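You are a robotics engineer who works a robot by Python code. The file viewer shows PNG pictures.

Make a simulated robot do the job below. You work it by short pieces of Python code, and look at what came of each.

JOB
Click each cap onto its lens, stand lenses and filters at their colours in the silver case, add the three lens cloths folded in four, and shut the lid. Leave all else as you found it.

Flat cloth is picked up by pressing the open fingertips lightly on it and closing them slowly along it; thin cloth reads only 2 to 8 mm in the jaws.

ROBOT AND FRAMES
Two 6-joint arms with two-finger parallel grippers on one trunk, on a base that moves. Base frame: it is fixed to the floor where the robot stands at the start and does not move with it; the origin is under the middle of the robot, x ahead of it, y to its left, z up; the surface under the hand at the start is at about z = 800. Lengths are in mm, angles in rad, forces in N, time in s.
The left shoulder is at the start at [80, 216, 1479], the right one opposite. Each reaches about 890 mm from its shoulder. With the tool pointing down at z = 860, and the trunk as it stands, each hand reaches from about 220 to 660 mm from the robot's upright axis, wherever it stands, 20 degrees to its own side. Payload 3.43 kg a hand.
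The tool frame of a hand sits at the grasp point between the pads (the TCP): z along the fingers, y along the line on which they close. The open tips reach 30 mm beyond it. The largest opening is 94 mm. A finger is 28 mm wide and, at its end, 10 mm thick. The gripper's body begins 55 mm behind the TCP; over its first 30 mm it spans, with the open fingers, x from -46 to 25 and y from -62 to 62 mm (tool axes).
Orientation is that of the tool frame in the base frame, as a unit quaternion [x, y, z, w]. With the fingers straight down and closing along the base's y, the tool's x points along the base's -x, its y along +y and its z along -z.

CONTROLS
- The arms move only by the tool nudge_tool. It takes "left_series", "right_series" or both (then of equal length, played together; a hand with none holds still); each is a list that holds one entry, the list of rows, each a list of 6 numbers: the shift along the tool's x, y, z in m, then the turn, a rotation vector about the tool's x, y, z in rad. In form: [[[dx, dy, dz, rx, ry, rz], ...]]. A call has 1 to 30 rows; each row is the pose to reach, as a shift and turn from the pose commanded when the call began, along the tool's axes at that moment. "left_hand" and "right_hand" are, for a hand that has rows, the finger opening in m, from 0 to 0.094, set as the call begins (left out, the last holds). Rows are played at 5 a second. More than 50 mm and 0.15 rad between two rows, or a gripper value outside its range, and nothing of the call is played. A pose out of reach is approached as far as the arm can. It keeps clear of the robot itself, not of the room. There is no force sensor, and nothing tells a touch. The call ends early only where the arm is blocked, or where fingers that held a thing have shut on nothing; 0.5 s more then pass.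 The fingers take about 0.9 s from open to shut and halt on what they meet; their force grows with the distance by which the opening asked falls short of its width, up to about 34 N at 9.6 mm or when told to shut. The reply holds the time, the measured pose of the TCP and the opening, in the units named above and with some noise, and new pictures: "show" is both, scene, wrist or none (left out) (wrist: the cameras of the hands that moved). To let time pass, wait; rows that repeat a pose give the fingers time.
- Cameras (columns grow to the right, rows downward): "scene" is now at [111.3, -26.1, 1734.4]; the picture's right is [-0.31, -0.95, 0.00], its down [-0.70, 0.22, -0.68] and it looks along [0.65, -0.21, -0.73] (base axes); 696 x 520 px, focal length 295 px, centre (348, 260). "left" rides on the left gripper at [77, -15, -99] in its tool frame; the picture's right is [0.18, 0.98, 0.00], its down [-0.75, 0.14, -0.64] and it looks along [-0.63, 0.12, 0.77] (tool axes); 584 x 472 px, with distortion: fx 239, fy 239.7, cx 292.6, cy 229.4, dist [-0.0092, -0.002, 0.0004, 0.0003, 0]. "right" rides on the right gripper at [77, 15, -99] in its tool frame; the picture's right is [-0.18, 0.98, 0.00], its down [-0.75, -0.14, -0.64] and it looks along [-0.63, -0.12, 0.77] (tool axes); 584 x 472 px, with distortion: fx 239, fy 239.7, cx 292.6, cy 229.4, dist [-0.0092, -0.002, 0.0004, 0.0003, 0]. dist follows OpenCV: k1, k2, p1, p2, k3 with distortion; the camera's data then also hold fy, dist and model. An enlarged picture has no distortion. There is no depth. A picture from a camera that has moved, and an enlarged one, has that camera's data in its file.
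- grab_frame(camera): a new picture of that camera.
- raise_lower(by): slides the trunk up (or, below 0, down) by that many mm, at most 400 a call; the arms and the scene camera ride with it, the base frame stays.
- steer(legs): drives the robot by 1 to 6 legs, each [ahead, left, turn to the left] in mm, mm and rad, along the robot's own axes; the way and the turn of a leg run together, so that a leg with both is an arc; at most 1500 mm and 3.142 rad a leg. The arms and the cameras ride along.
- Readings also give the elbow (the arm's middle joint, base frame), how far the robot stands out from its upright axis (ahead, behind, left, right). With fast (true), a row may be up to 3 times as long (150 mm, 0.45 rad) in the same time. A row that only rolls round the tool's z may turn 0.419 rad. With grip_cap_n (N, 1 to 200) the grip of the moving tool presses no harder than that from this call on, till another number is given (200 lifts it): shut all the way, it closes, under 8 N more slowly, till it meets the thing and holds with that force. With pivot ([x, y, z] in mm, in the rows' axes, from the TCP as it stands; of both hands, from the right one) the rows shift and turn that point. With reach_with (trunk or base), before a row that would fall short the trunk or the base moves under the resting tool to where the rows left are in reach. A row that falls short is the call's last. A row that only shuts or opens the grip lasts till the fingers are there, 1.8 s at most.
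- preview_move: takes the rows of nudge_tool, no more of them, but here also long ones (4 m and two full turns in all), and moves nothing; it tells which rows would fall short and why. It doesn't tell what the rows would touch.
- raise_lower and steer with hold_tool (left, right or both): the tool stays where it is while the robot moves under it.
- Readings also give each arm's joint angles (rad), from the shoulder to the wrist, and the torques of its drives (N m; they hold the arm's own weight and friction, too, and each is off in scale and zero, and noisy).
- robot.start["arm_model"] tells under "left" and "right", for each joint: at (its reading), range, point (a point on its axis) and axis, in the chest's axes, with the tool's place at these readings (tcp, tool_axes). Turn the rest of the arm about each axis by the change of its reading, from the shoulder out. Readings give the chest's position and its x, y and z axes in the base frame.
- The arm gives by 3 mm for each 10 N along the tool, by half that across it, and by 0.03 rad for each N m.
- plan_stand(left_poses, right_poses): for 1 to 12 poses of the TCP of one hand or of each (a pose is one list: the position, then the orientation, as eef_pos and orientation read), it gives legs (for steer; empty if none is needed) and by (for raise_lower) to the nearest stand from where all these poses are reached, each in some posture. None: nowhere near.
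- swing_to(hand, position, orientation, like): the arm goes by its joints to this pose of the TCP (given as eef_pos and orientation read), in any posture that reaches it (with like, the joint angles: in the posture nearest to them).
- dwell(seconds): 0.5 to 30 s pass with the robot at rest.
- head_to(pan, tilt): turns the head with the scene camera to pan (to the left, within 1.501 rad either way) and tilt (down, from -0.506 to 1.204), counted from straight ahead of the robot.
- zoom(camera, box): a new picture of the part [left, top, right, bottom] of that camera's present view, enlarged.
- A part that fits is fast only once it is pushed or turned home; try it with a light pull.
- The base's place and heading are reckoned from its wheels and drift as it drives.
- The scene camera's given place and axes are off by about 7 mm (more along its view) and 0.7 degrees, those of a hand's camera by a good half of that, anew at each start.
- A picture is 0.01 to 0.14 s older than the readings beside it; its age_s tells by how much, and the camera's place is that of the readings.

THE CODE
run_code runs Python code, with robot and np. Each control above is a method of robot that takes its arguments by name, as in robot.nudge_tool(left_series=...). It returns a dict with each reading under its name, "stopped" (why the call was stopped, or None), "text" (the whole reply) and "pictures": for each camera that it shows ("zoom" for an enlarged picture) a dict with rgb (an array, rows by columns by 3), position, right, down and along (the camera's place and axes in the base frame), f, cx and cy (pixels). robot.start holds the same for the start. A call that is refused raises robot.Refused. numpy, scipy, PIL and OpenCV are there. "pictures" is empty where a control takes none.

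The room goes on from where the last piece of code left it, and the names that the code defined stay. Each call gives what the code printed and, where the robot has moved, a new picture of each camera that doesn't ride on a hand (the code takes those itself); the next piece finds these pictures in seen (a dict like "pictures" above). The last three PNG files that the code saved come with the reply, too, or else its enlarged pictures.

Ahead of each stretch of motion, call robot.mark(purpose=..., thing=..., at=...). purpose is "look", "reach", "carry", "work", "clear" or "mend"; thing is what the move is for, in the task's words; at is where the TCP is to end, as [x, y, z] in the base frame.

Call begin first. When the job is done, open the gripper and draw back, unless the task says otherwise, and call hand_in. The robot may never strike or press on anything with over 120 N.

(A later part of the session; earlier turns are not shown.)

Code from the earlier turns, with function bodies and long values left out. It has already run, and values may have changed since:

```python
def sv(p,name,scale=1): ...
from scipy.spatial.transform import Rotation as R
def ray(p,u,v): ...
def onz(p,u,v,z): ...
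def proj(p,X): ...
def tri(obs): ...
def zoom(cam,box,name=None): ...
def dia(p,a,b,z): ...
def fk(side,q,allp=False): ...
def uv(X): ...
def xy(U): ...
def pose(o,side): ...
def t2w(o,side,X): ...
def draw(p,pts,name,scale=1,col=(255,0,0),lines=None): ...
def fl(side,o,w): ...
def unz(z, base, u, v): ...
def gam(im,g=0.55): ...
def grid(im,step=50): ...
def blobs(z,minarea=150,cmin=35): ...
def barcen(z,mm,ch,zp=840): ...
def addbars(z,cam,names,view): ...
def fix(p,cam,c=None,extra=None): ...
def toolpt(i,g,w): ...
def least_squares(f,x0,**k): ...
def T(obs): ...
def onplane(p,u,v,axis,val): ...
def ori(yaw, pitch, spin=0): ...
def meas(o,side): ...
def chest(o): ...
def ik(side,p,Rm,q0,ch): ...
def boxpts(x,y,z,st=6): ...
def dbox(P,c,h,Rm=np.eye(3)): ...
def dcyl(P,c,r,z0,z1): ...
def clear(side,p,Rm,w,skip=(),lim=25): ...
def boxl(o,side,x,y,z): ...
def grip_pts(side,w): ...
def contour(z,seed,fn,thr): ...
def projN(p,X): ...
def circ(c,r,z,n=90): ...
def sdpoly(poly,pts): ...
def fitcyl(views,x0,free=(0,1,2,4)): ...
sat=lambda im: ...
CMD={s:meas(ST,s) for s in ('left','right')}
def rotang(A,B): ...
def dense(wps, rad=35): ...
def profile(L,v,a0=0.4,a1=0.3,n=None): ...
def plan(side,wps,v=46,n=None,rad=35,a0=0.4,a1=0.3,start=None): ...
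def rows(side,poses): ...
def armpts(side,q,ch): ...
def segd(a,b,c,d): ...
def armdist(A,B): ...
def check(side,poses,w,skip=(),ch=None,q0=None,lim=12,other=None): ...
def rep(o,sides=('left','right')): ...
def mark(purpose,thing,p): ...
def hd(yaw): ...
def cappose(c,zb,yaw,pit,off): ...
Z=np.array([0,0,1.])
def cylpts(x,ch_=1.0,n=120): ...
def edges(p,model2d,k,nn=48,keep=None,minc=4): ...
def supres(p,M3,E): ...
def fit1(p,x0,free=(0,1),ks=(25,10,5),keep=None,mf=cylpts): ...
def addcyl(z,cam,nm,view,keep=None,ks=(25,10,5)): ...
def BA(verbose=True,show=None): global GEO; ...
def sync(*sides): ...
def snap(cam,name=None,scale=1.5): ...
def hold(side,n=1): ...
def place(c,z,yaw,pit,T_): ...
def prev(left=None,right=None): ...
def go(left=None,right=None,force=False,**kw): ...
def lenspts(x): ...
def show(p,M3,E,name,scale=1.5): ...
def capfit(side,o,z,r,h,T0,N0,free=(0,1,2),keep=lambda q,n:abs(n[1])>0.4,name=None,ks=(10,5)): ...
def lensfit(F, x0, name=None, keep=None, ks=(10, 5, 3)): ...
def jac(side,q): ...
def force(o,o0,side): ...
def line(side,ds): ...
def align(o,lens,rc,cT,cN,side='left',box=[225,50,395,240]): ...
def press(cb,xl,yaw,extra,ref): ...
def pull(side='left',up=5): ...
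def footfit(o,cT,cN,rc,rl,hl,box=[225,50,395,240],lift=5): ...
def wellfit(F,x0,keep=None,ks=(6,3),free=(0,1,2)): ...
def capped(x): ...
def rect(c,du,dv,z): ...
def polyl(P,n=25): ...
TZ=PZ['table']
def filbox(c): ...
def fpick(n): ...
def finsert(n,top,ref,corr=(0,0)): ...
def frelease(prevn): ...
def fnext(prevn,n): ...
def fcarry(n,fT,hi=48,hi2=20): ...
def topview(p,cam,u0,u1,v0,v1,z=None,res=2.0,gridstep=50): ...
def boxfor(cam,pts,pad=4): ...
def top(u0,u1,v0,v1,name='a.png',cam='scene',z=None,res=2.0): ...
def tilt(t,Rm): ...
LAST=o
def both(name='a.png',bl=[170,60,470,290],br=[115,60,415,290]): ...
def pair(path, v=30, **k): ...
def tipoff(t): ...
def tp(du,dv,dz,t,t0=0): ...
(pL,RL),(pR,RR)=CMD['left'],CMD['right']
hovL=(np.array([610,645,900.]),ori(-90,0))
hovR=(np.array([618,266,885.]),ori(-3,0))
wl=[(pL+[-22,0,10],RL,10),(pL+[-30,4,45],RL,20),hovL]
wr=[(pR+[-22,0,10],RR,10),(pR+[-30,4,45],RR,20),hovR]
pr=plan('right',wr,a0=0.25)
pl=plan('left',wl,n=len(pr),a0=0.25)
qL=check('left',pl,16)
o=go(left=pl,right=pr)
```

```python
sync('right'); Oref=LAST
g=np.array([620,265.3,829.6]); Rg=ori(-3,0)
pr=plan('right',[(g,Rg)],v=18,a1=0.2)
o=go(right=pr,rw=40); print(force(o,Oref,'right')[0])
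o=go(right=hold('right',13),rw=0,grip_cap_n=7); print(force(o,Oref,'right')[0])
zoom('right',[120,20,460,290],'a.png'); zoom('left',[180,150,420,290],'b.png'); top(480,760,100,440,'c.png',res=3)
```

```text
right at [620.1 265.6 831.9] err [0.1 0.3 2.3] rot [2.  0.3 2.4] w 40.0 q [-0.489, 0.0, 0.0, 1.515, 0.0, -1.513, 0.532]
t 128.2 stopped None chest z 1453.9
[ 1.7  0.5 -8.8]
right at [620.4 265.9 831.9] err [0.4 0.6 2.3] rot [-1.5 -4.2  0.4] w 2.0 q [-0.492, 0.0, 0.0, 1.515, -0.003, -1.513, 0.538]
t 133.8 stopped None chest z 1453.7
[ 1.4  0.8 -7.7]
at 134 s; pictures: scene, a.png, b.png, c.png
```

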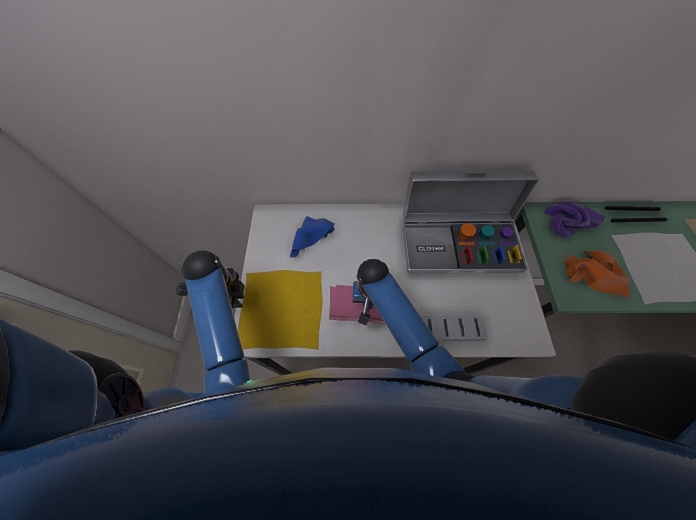

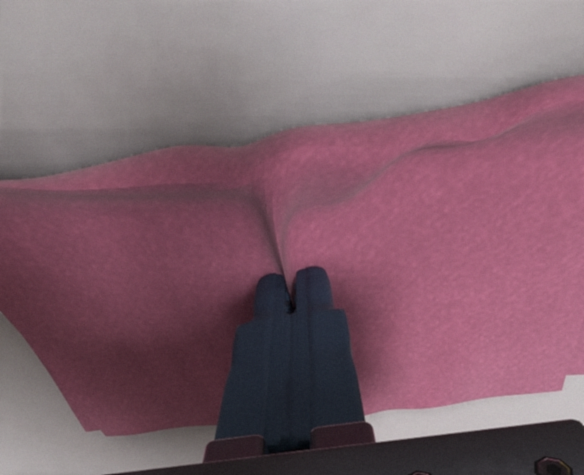

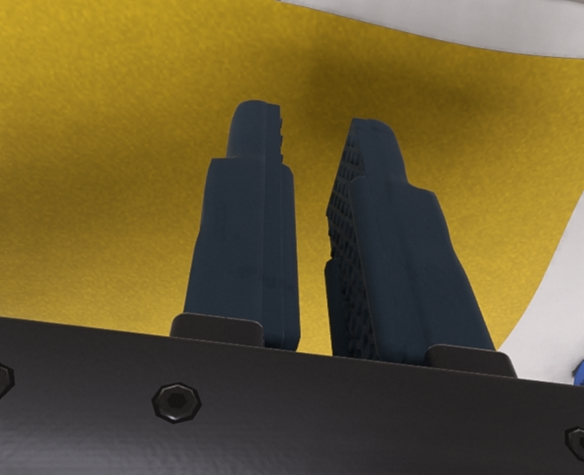

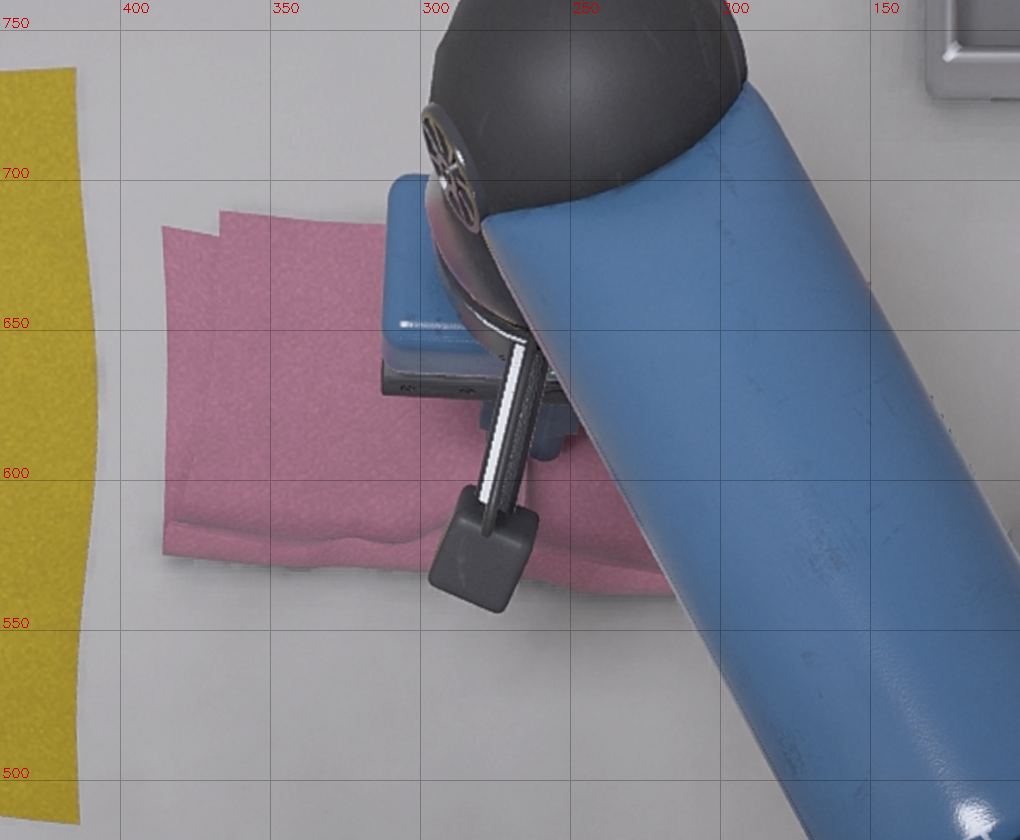

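```python
mark('mend','smooth the pink cloth flat again',CMD['right'][0])
o=go(right=hold('right'),rw=41,grip_cap_n=200); print(force(o,Oref,'right')[0])
zoom('right',[60,0,520,290],'a.png'); top(480,760,100,440,'c.png',res=3)
```

```text
right at [620.2 266.2 831.9] err [0.2 0.9 2.3] rot [ 0.8 -6.   0.4] w 40.4 q [-0.492, -0.002, 0.0, 1.517, -0.003, -1.511, 0.539]
t 134.8 stopped None chest z 1453.7
[ 0.3 -0.4 -7.1]
at 135 s; pictures: scene, a.png, c.png
```

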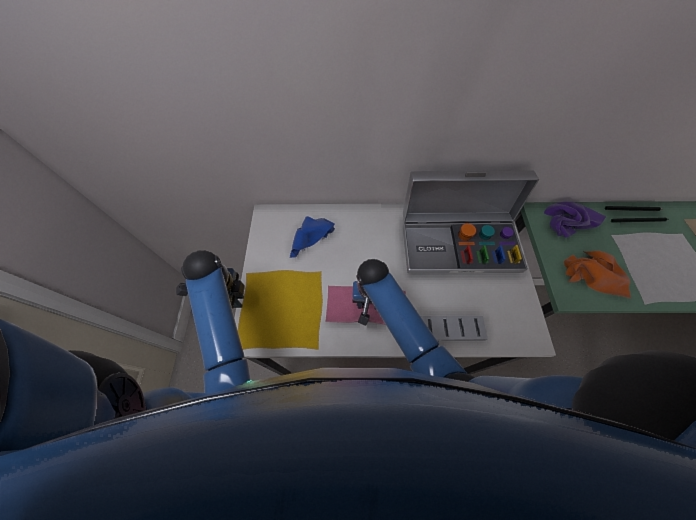

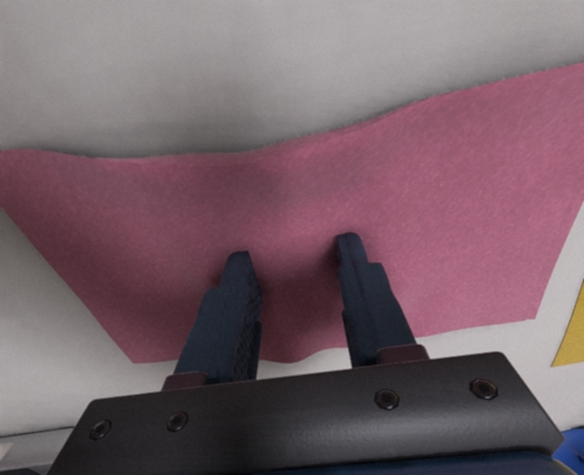

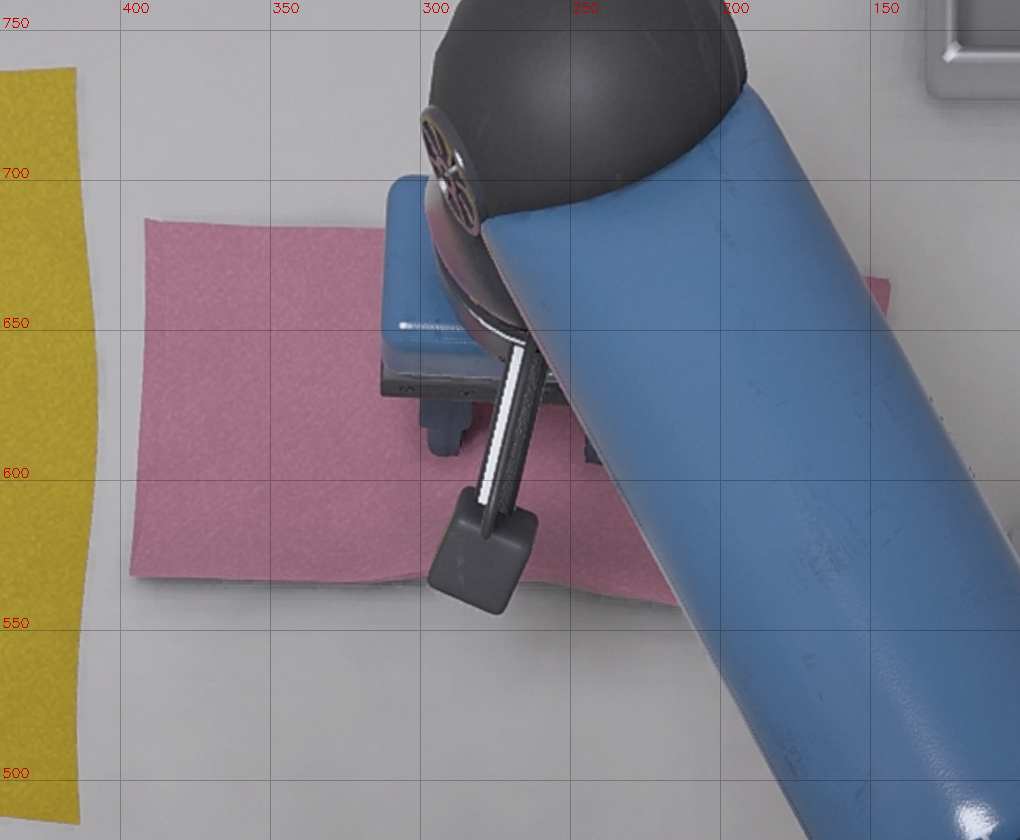

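```python
def rollu(a,Rm): return R.from_euler('x',a).as_matrix()@Rm   # about u; a>0 lifts the +v finger
p0,R0_=CMD['right']
hov=(np.array([612,158,848.]),rollu(0.035,ori(-3,0)))
pr=plan('right',[(p0+22*Z,R0_,12),hov],v=36)
mark('reach','pink cloth, right end of the strip',hov[0]-17*Z)
o=go(right=pr,rw=36); Oref=o
top(520,720,100,330,'a.png',cam='right',res=4); top(480,760,100,440,'c.png',res=3); snap('right','b.png')
```

```text
right at [611.8 158.5 848.8] err [-0.2  0.5  0.8] rot [-4.2 -4.2  2.3] w 36.4 q [-0.171, -0.133, 0.0, 1.707, 0.031, -1.566, 0.213]
t 136.6 stopped None chest z 1453.7
at 137 s; pictures: scene, a.png, c.png, b.png
```

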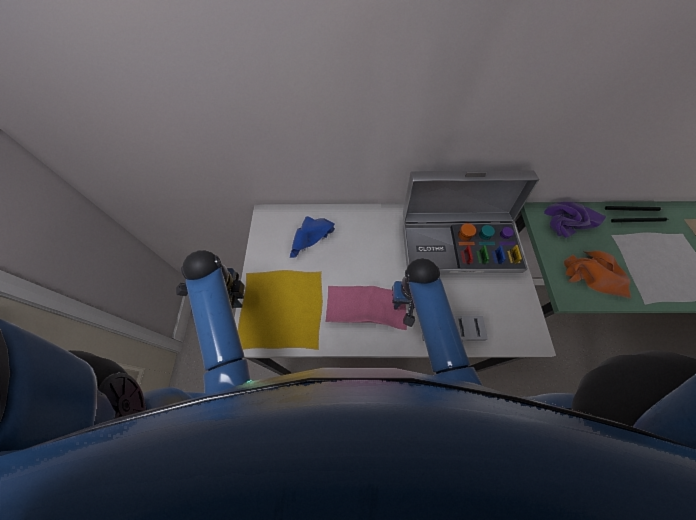

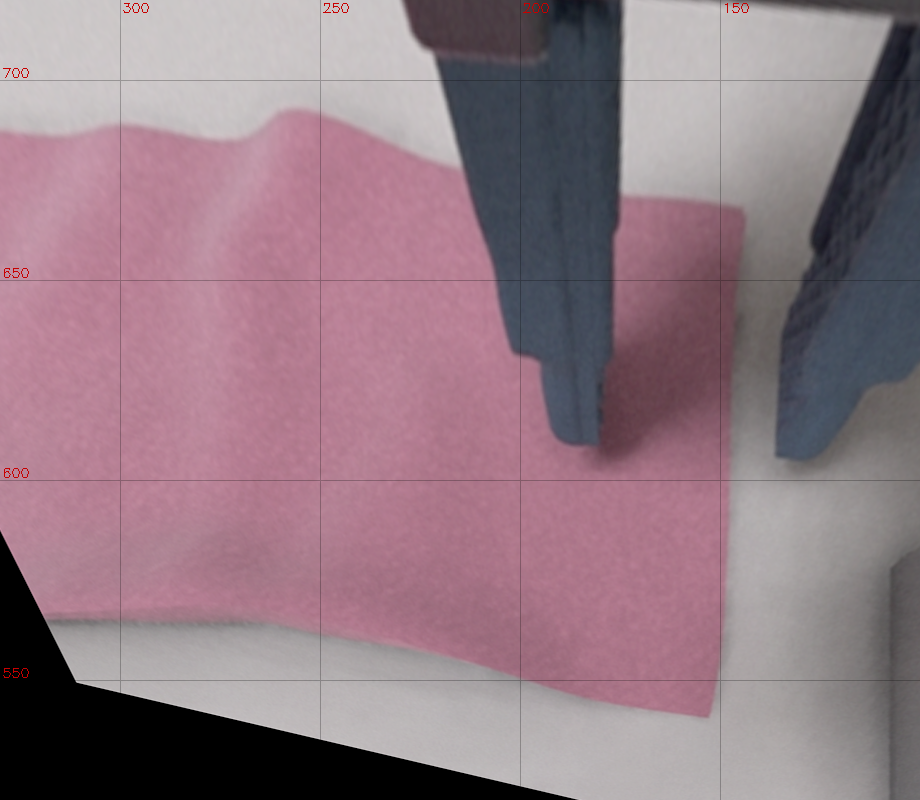

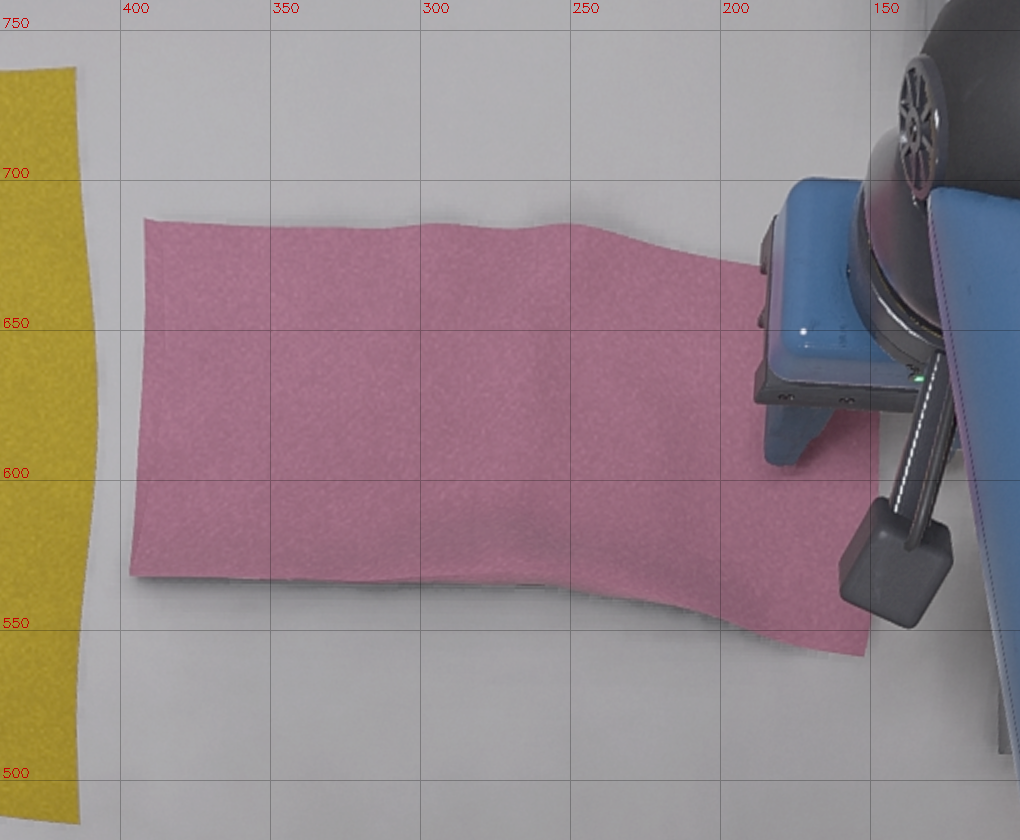

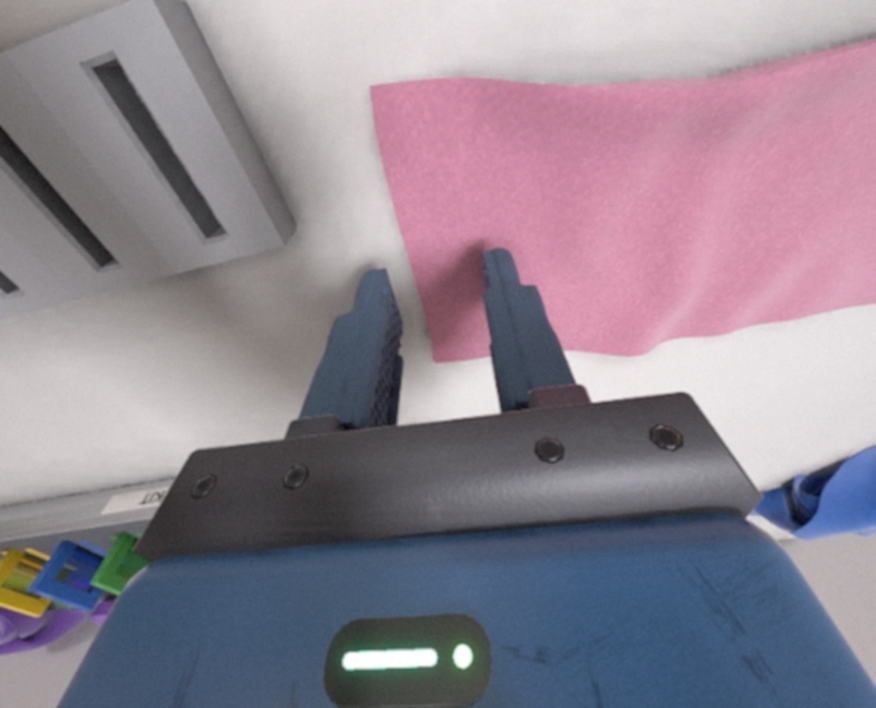

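```python
sync('right'); Rg=rollu(0.035,ori(-3,0)); g=np.array([609,162.6,TZ+1.8])-Rg@[0,0,30]-2.3*Z
o=go(right=plan('right',[(g,Rg)],v=12,a1=0.25)); print(force(o,Oref,'right')[0]); zoom('right',[160,60,420,280],'a.png')
dv=R.from_euler('z',-3,degrees=True).apply([0,1,0])
o=go(right=line('right',[dv*k for k in np.linspace(0,17,13)[1:]]),rw=0,grip_cap_n=7); print(force(o,Oref,'right')[0])
zoom('right',[160,60,420,280],'b.png'); top(480,760,100,440,'c.png',res=3)
```

```text
right at [610.3 160.9 831.4] err [ 1.3 -0.6  2.9] rot [1.2 0.5 2.4] w 36.4 q [-0.175, -0.126, 0.0, 1.644, 0.037, -1.513, 0.216]
t 137.9 stopped None chest z 1453.9
[-0.8  1.5 -9.1]
right at [610.9 178.1 831.7] err [ 1.  -0.4  3.2] rot [ 2.  -5.3 -1.6] w 4.4 q [-0.23, -0.117, 0.0, 1.637, 0.035, -1.508, 0.276]
t 140.5 stopped None chest z 1453.7
[  0.5   2.2 -10.1]
at 141 s; pictures: scene, a.png, b.png, c.png
```

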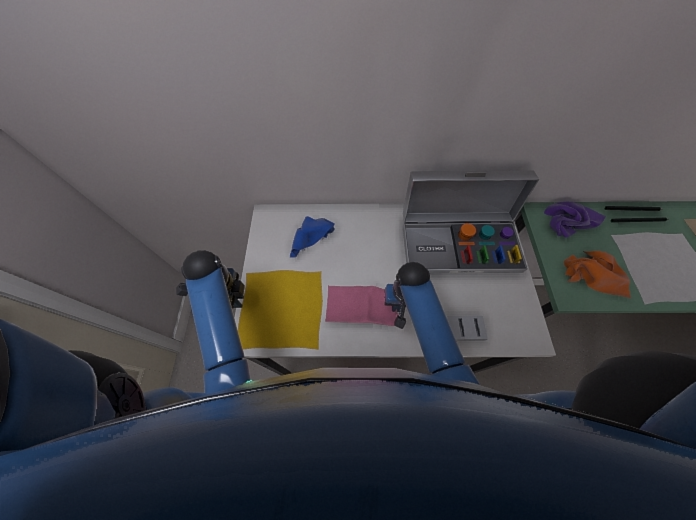

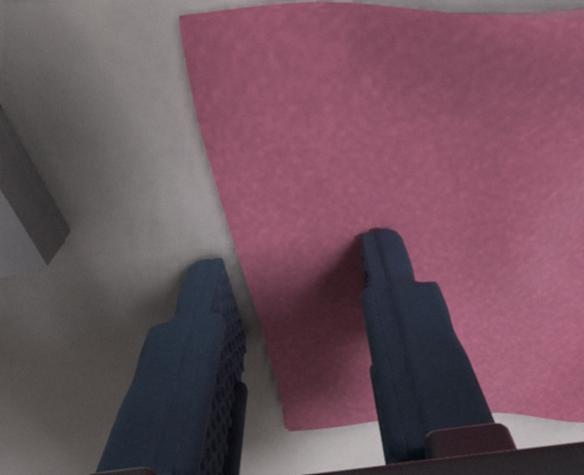

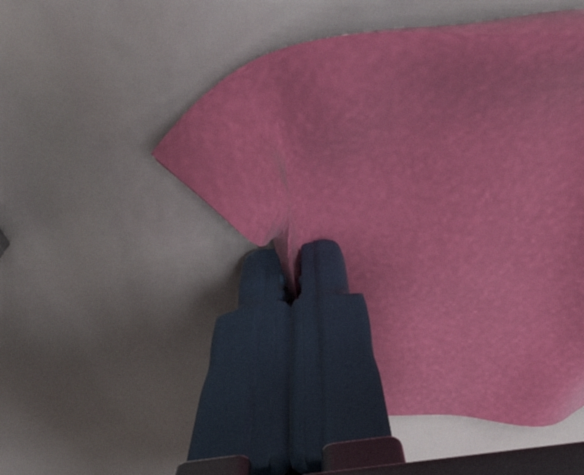

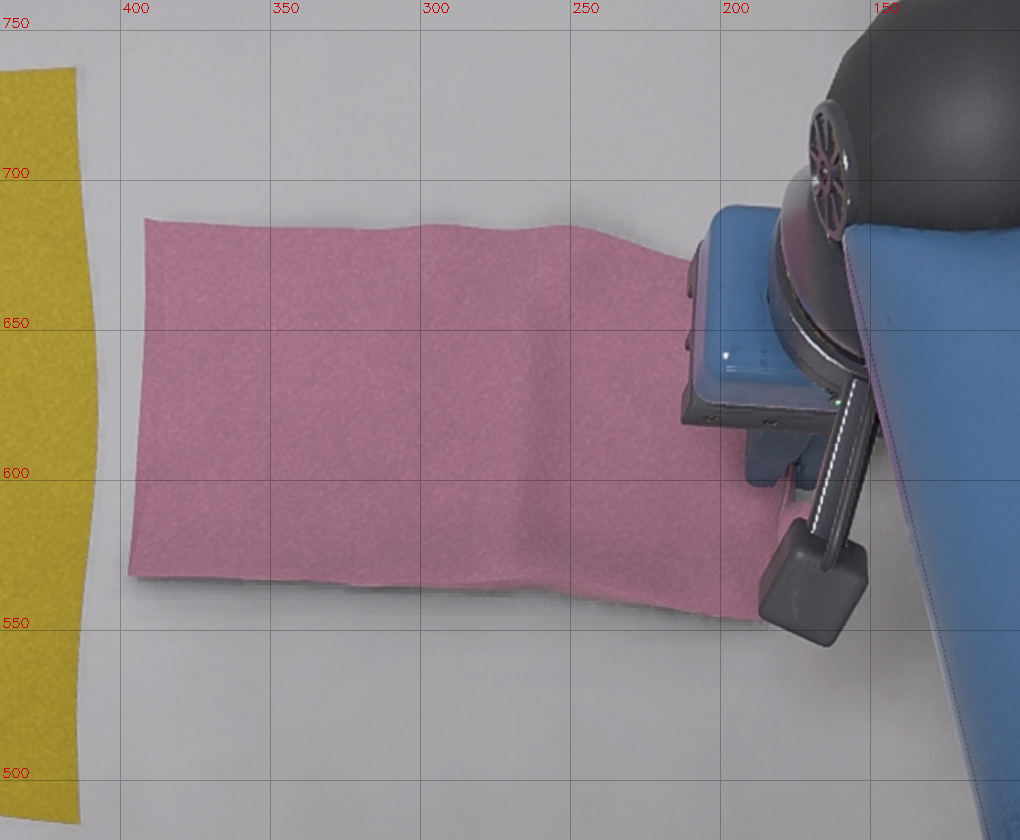

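```python
p0,R0_=CMD['right']; PF0=p0.copy()
mark('work','fold pink cloth in four',p0+200*dv)
o=go(right=plan('right',[(p0+10*dv+25*Z,ori(-3,0),12),(p0+45*dv+62*Z,ori(-3,0))],v=20),rw=0,grip_cap_n=20)
snap('right','a.png'); zoom('scene',[320,265,440,345],'b.png'); zoom('left',[200,170,420,300],'c.png')
```

```text
right at [612.9 223.  890.4] err [ 0.7 -0.5 -0.1] rot [ 5.7  2.7 -3.5] w 2.8 q [-0.38, -0.08, 0.0, 1.785, 0.005, -1.707, 0.429]
t 142.2 stopped None chest z 1453.7
at 142 s; pictures: scene, a.png, b.png, c.png
```

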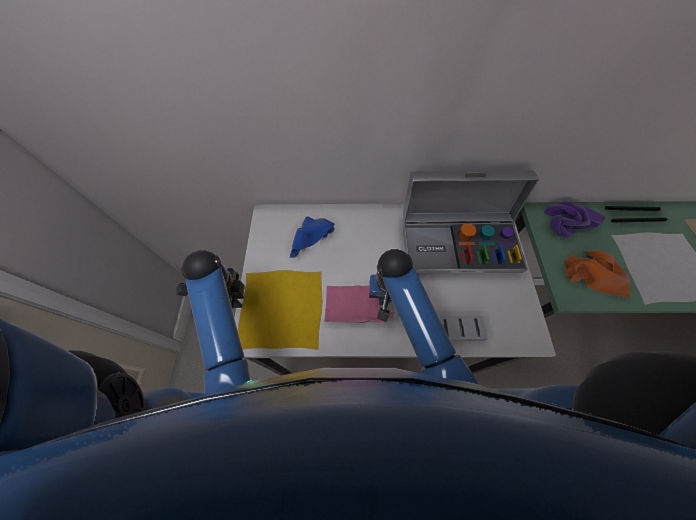

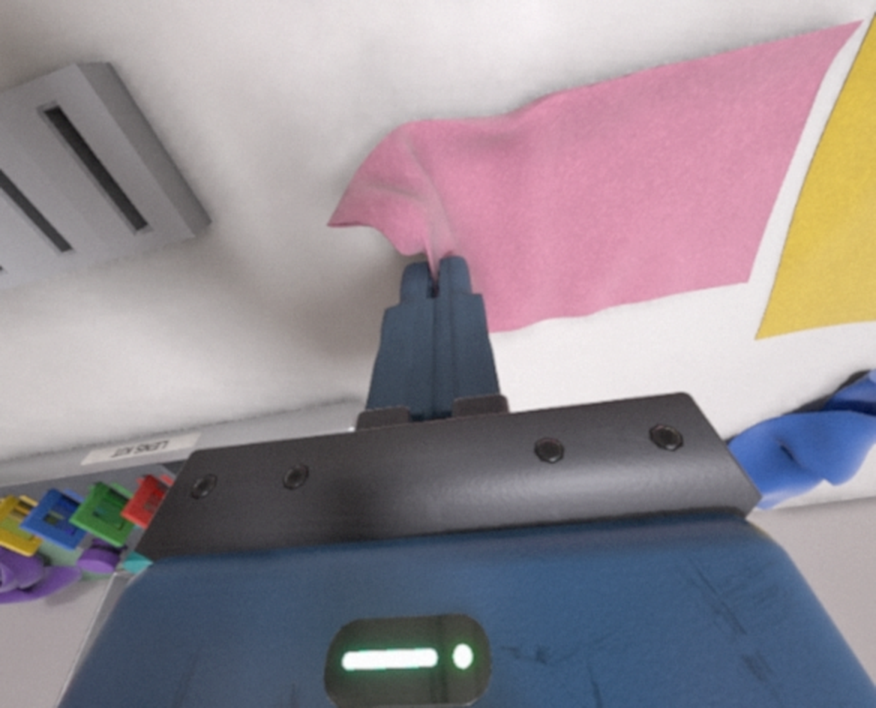

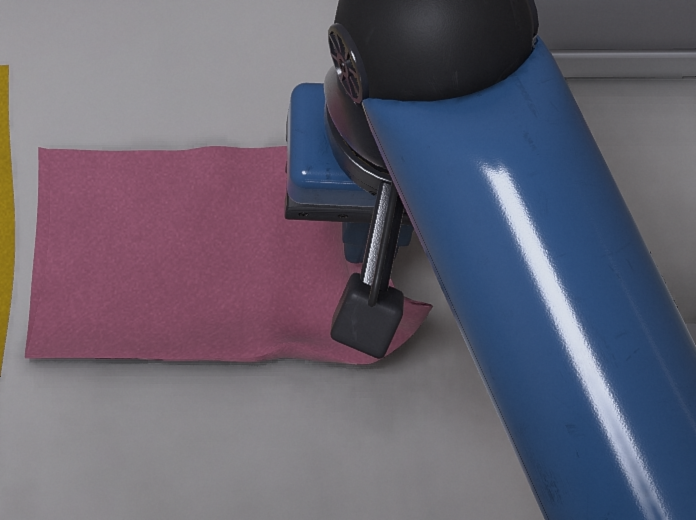

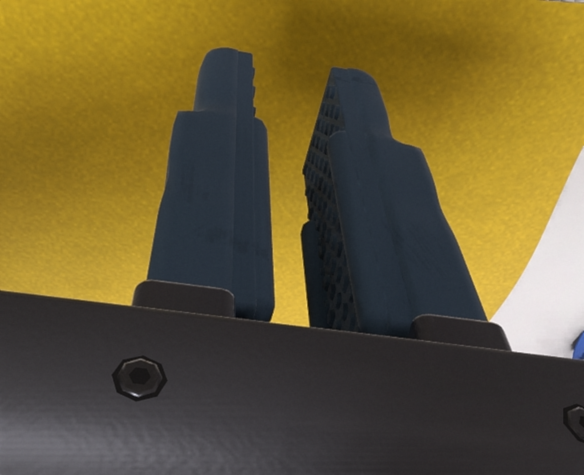

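```python
def tipw(u,v,z,Rm,*r): return (np.array([u,v,z])-Rm@[0,0,30],Rm,*r)
Y3=ori(-3,0)
pr=plan('right',[tipw(619,272,886,rollu(-0.1,Y3),25),tipw(624,325,862,rollu(-0.35,Y3),25),tipw(628,361,816,rollu(-0.6,Y3))],v=22)
check('right',pr,4); print(prev(right=pr))
o=go(right=pr)
snap('right','a.png'); top(480,760,180,480,'c.png',res=3)
```

```text
right rows 13 ik err 0.0 elbow [0.58, 1.78] wrist [-1.84, -1.64] maxstep 0.18 arms 42 {'finger-table': (9.2, 12)}
every row is in reach
right at [628.1 377.7 840.4] err [ 0.1 -0.3 -0.4] rot [-1.7 -0.2  2.6] w 2.4 q [-0.894, 0.574, 0.0, 0.59, -0.368, -1.646, 1.0]
t 145.2 stopped None chest z 1453.7
at 145 s; pictures: scene, a.png, c.png
```

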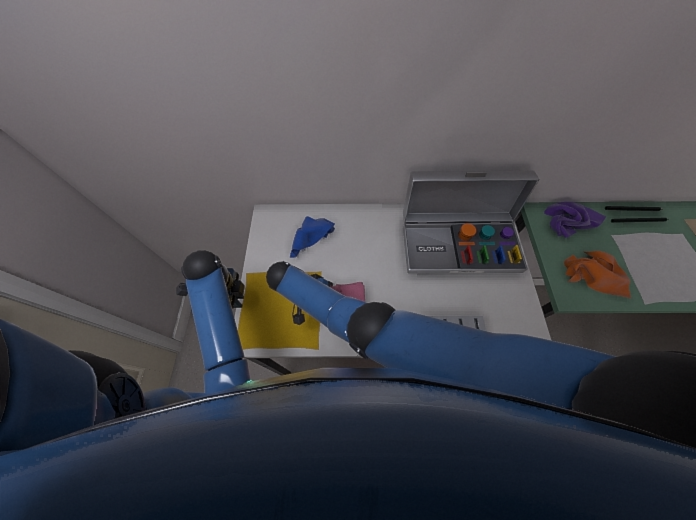

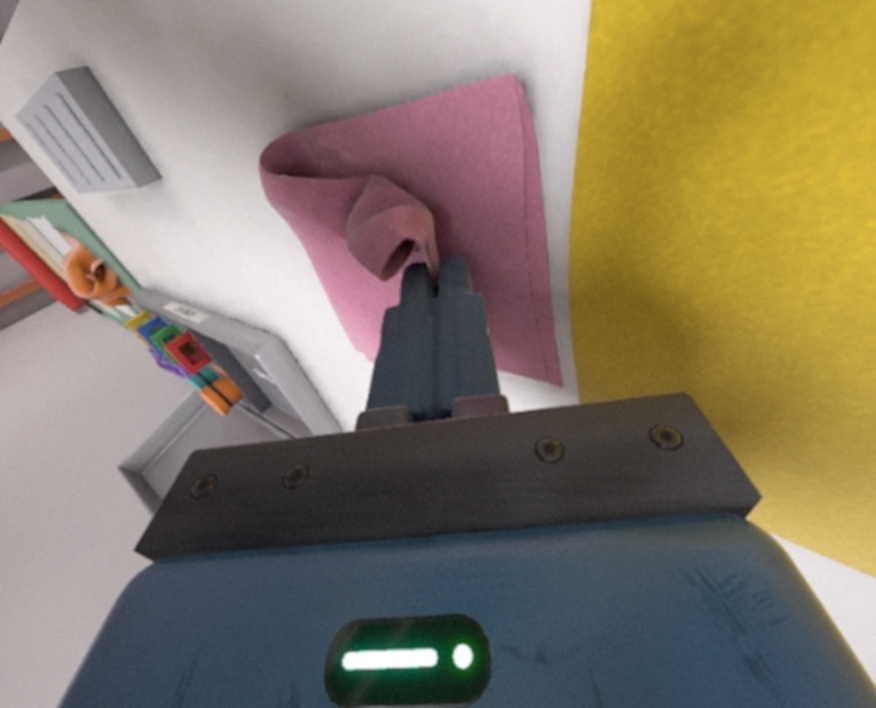

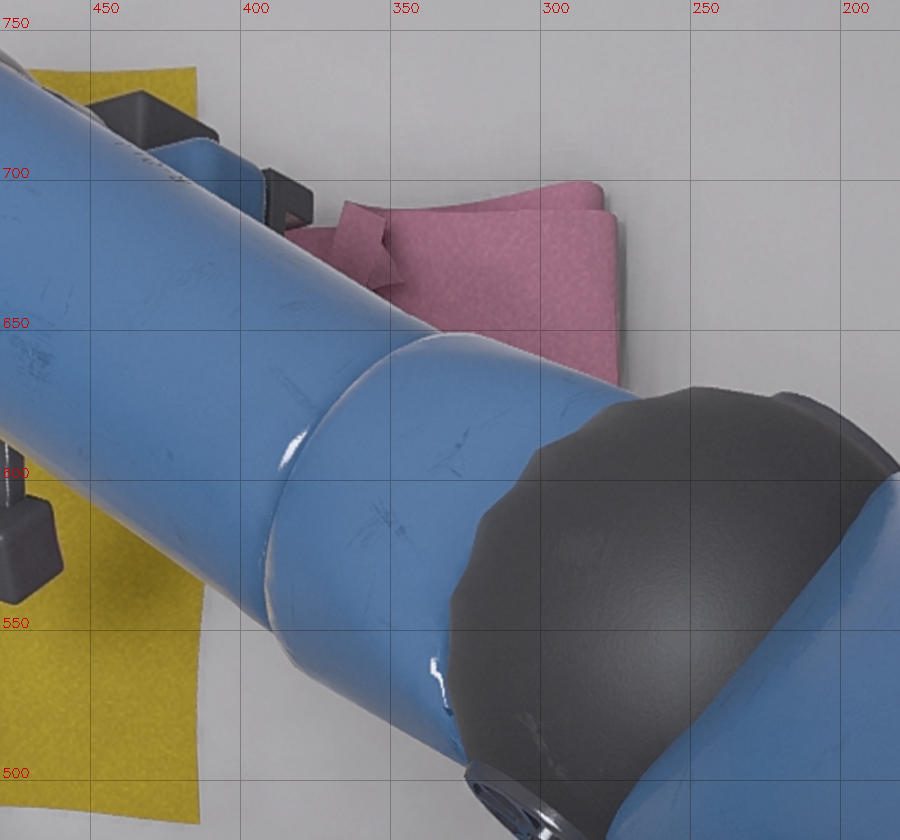

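```python
mark('clear','pink cloth',[630,420,850])
o=go(right=hold('right'),rw=16,grip_cap_n=200,quiet=True)
zoom('right',[140,30,420,280],'b.png')
pr=plan('right',[tipw(629,385,813,rollu(-0.35,Y3),10),tipw(630,412,816,rollu(-0.15,Y3),10),tipw(630,415,850,Y3)],v=22)
check('right',pr,16); o=go(right=pr)
snap('right','a.png'); top(480,760,180,480,'c.png',res=3)
```

```text
right rows 11 ik err 0.0 elbow [0.64, 1.33] wrist [-1.65, -1.56] maxstep 0.1 arms 45 {'finger-table': (5.9, 0)}
right at [630.1 414.8 880.1] err [ 0.1 -0.2  0.1] rot [-0.8  6.   4.4] w 15.6 q [-0.777, 0.265, 0.0, 1.333, 0.005, -1.602, 0.819]
t 148.5 stopped None chest z 1453.7
at 149 s; pictures: scene, b.png, a.png, c.png
```

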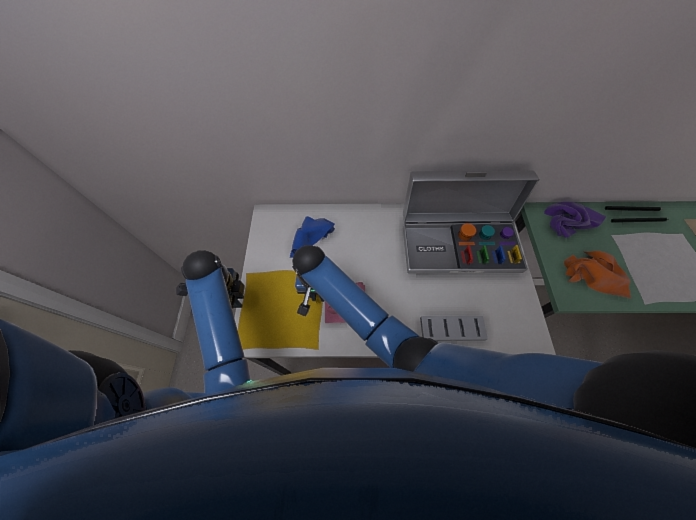

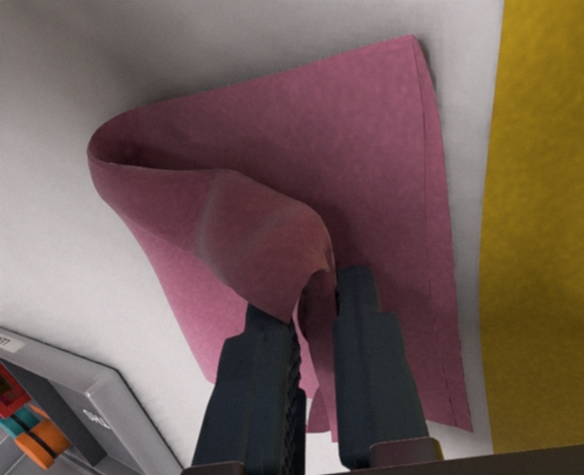

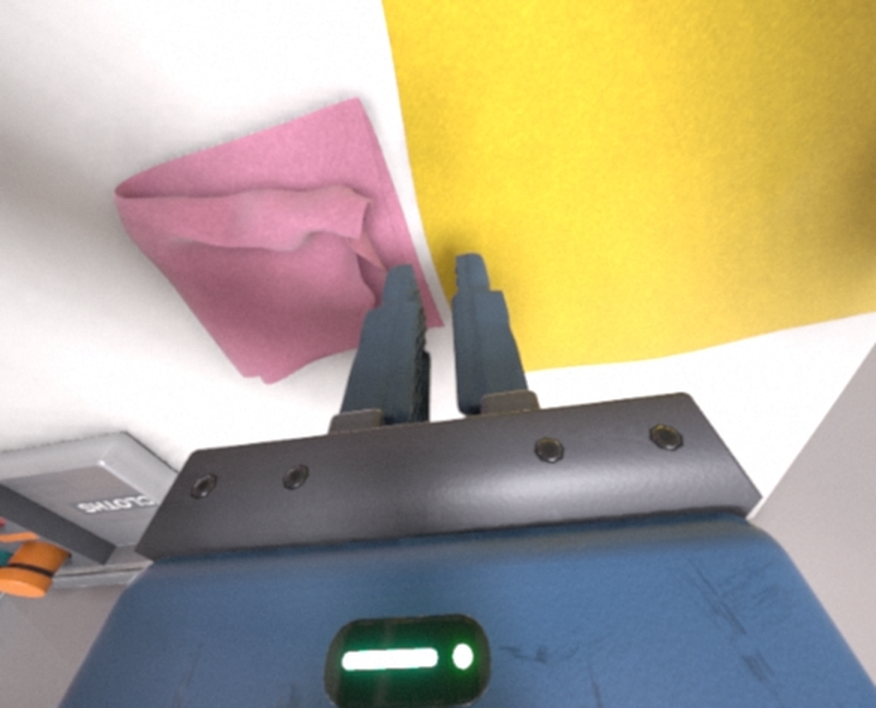

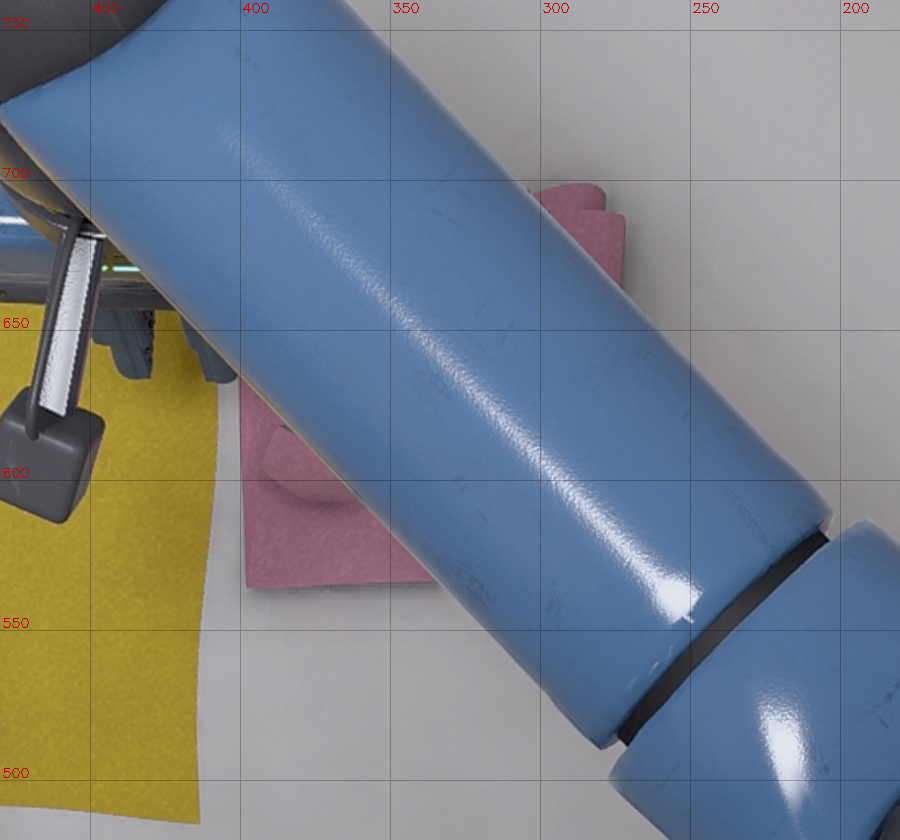

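```python
zoom('right',[60,50,320,270],'a.png'); top(530,730,230,430,'b.png',cam='right',res=4,z=806); snap('left','c.png')
```

```text
at 149 s; pictures: a.png, b.png, c.png
```

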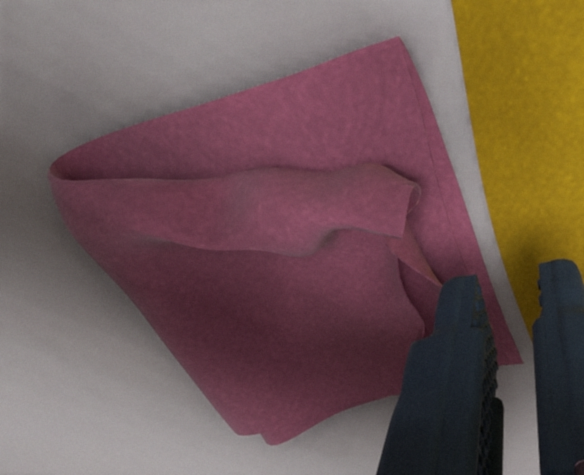

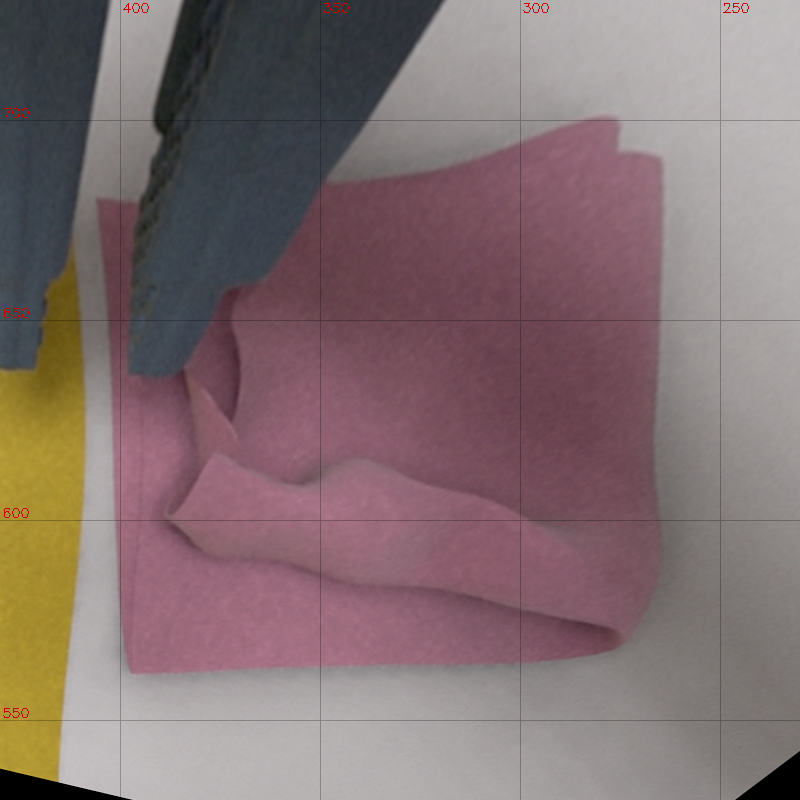

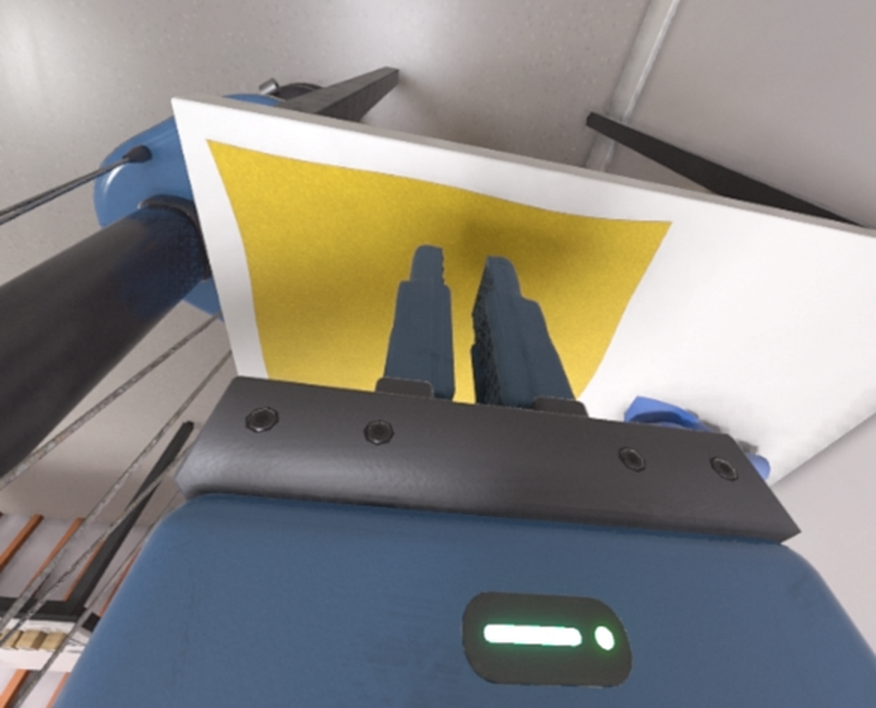

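```python
hov=tipw(628,279,832,rollu(0.05,ori(0,0)))
pr=plan('right',[(hov[0]+[0,25,14],hov[1],14),hov],v=40)
mark('reach','folded pink cloth, at its crease',hov[0]-28*Z)
o=go(right=pr,rw=32); Oref=o
zoom('right',[140,30,480,290],'a.png'); top(530,730,230,430,'b.png',cam='right',res=4,z=806); top(530,730,230,430,'c.png',res=4,z=806)
```

```text
right at [628.4 276.6 861.8] err [ 0.4 -0.9 -0.2] rot [4.6 0.3 0.7] w 31.6 q [-0.48, 0.009, 0.0, 1.599, 0.047, -1.585, 0.473]
t 150.1 stopped None chest z 1453.7
at 150 s; pictures: scene, a.png, b.png, c.png
```

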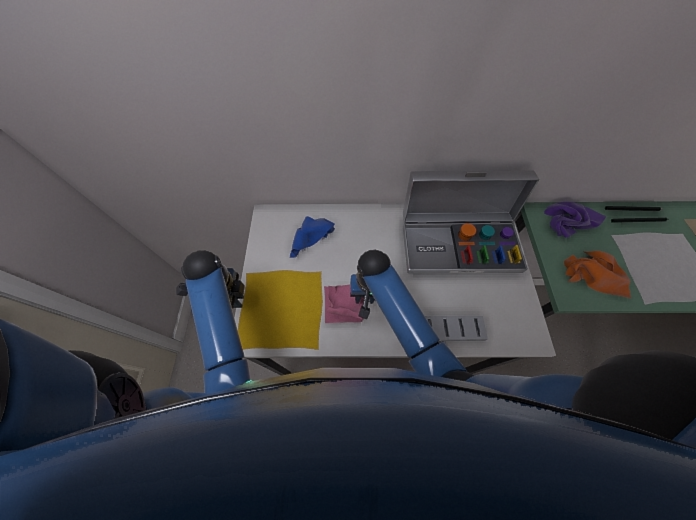

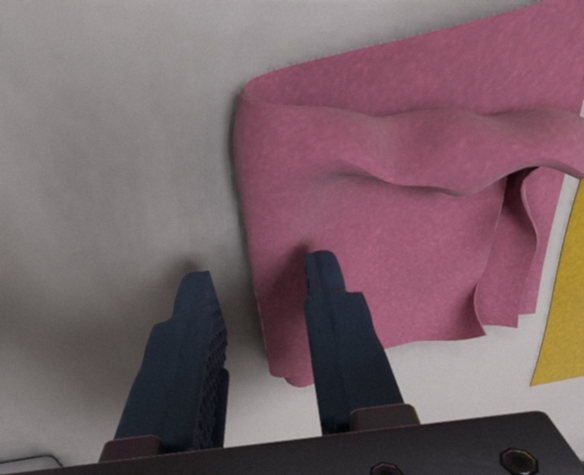

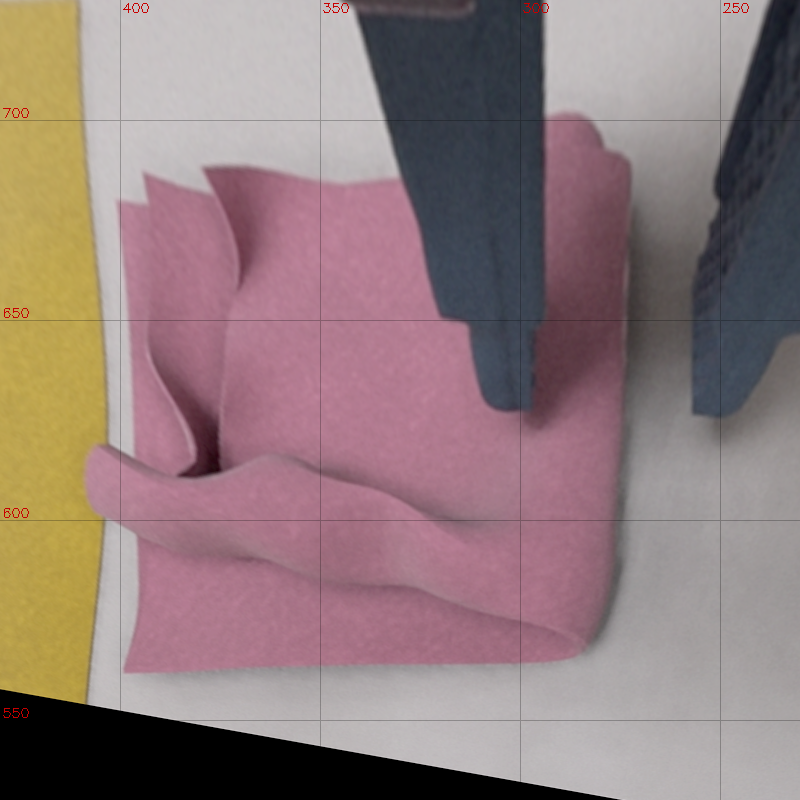

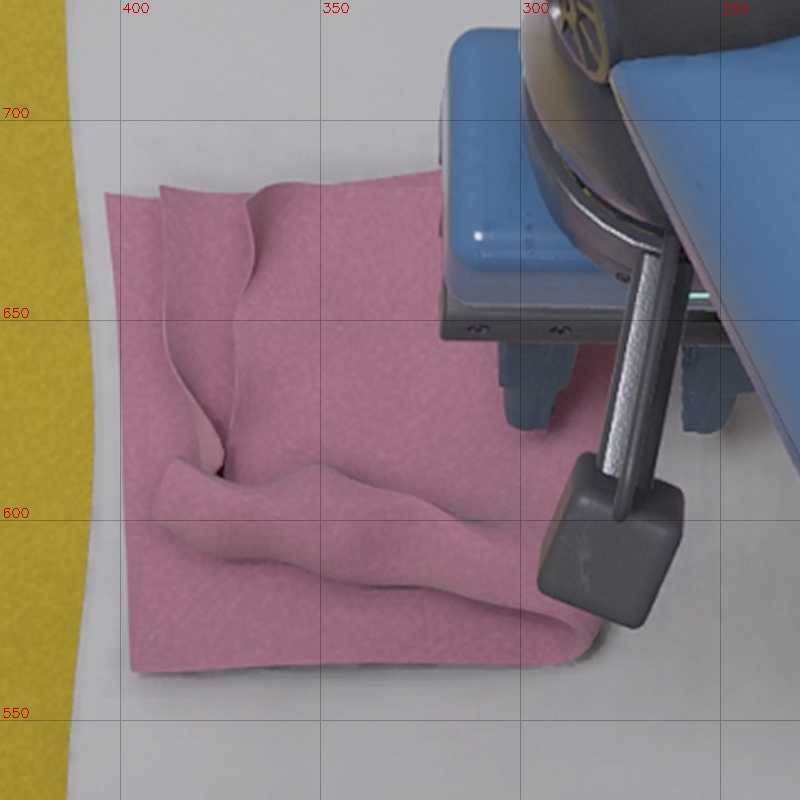

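```python
sync('right'); Rg=rollu(0.06,ori(-1,0)); g=tipw(631,285,TZ+2.8-2.0,Rg)
o=go(right=plan('right',[g],v=14,a1=0.22)); print(force(o,Oref,'right')[0]); zoom('right',[140,30,480,290],'a.png')
o=go(right=line('right',[np.array([0,k,0]) for k in np.linspace(0,12,11)[1:]]),rw=0,grip_cap_n=7); print(force(o,Oref,'right')[0])
zoom('right',[140,30,480,290],'b.png'); top(530,730,230,430,'c.png',res=4,z=806)
```

```text
right at [630.8 283.4 831.9] err [-0.2  0.2  2.1] rot [-1.5  0.4  0.1] w 31.6 q [-0.49, 0.035, 0.0, 1.475, 0.054, -1.484, 0.496]
t 151.3 stopped None chest z 1453.8
[ 2.3  0.2 -6.6]
right at [631.2 295.3 832.4] err [0.2 0.1 2.6] rot [-6.8 -4.3 -4.3] w 13.6 q [-0.522, 0.051, 0.0, 1.457, 0.045, -1.478, 0.532]
t 153.6 stopped None chest z 1453.7
[ 0.5  1.6 -6.3]
at 154 s; pictures: scene, a.png, b.png, c.png
```

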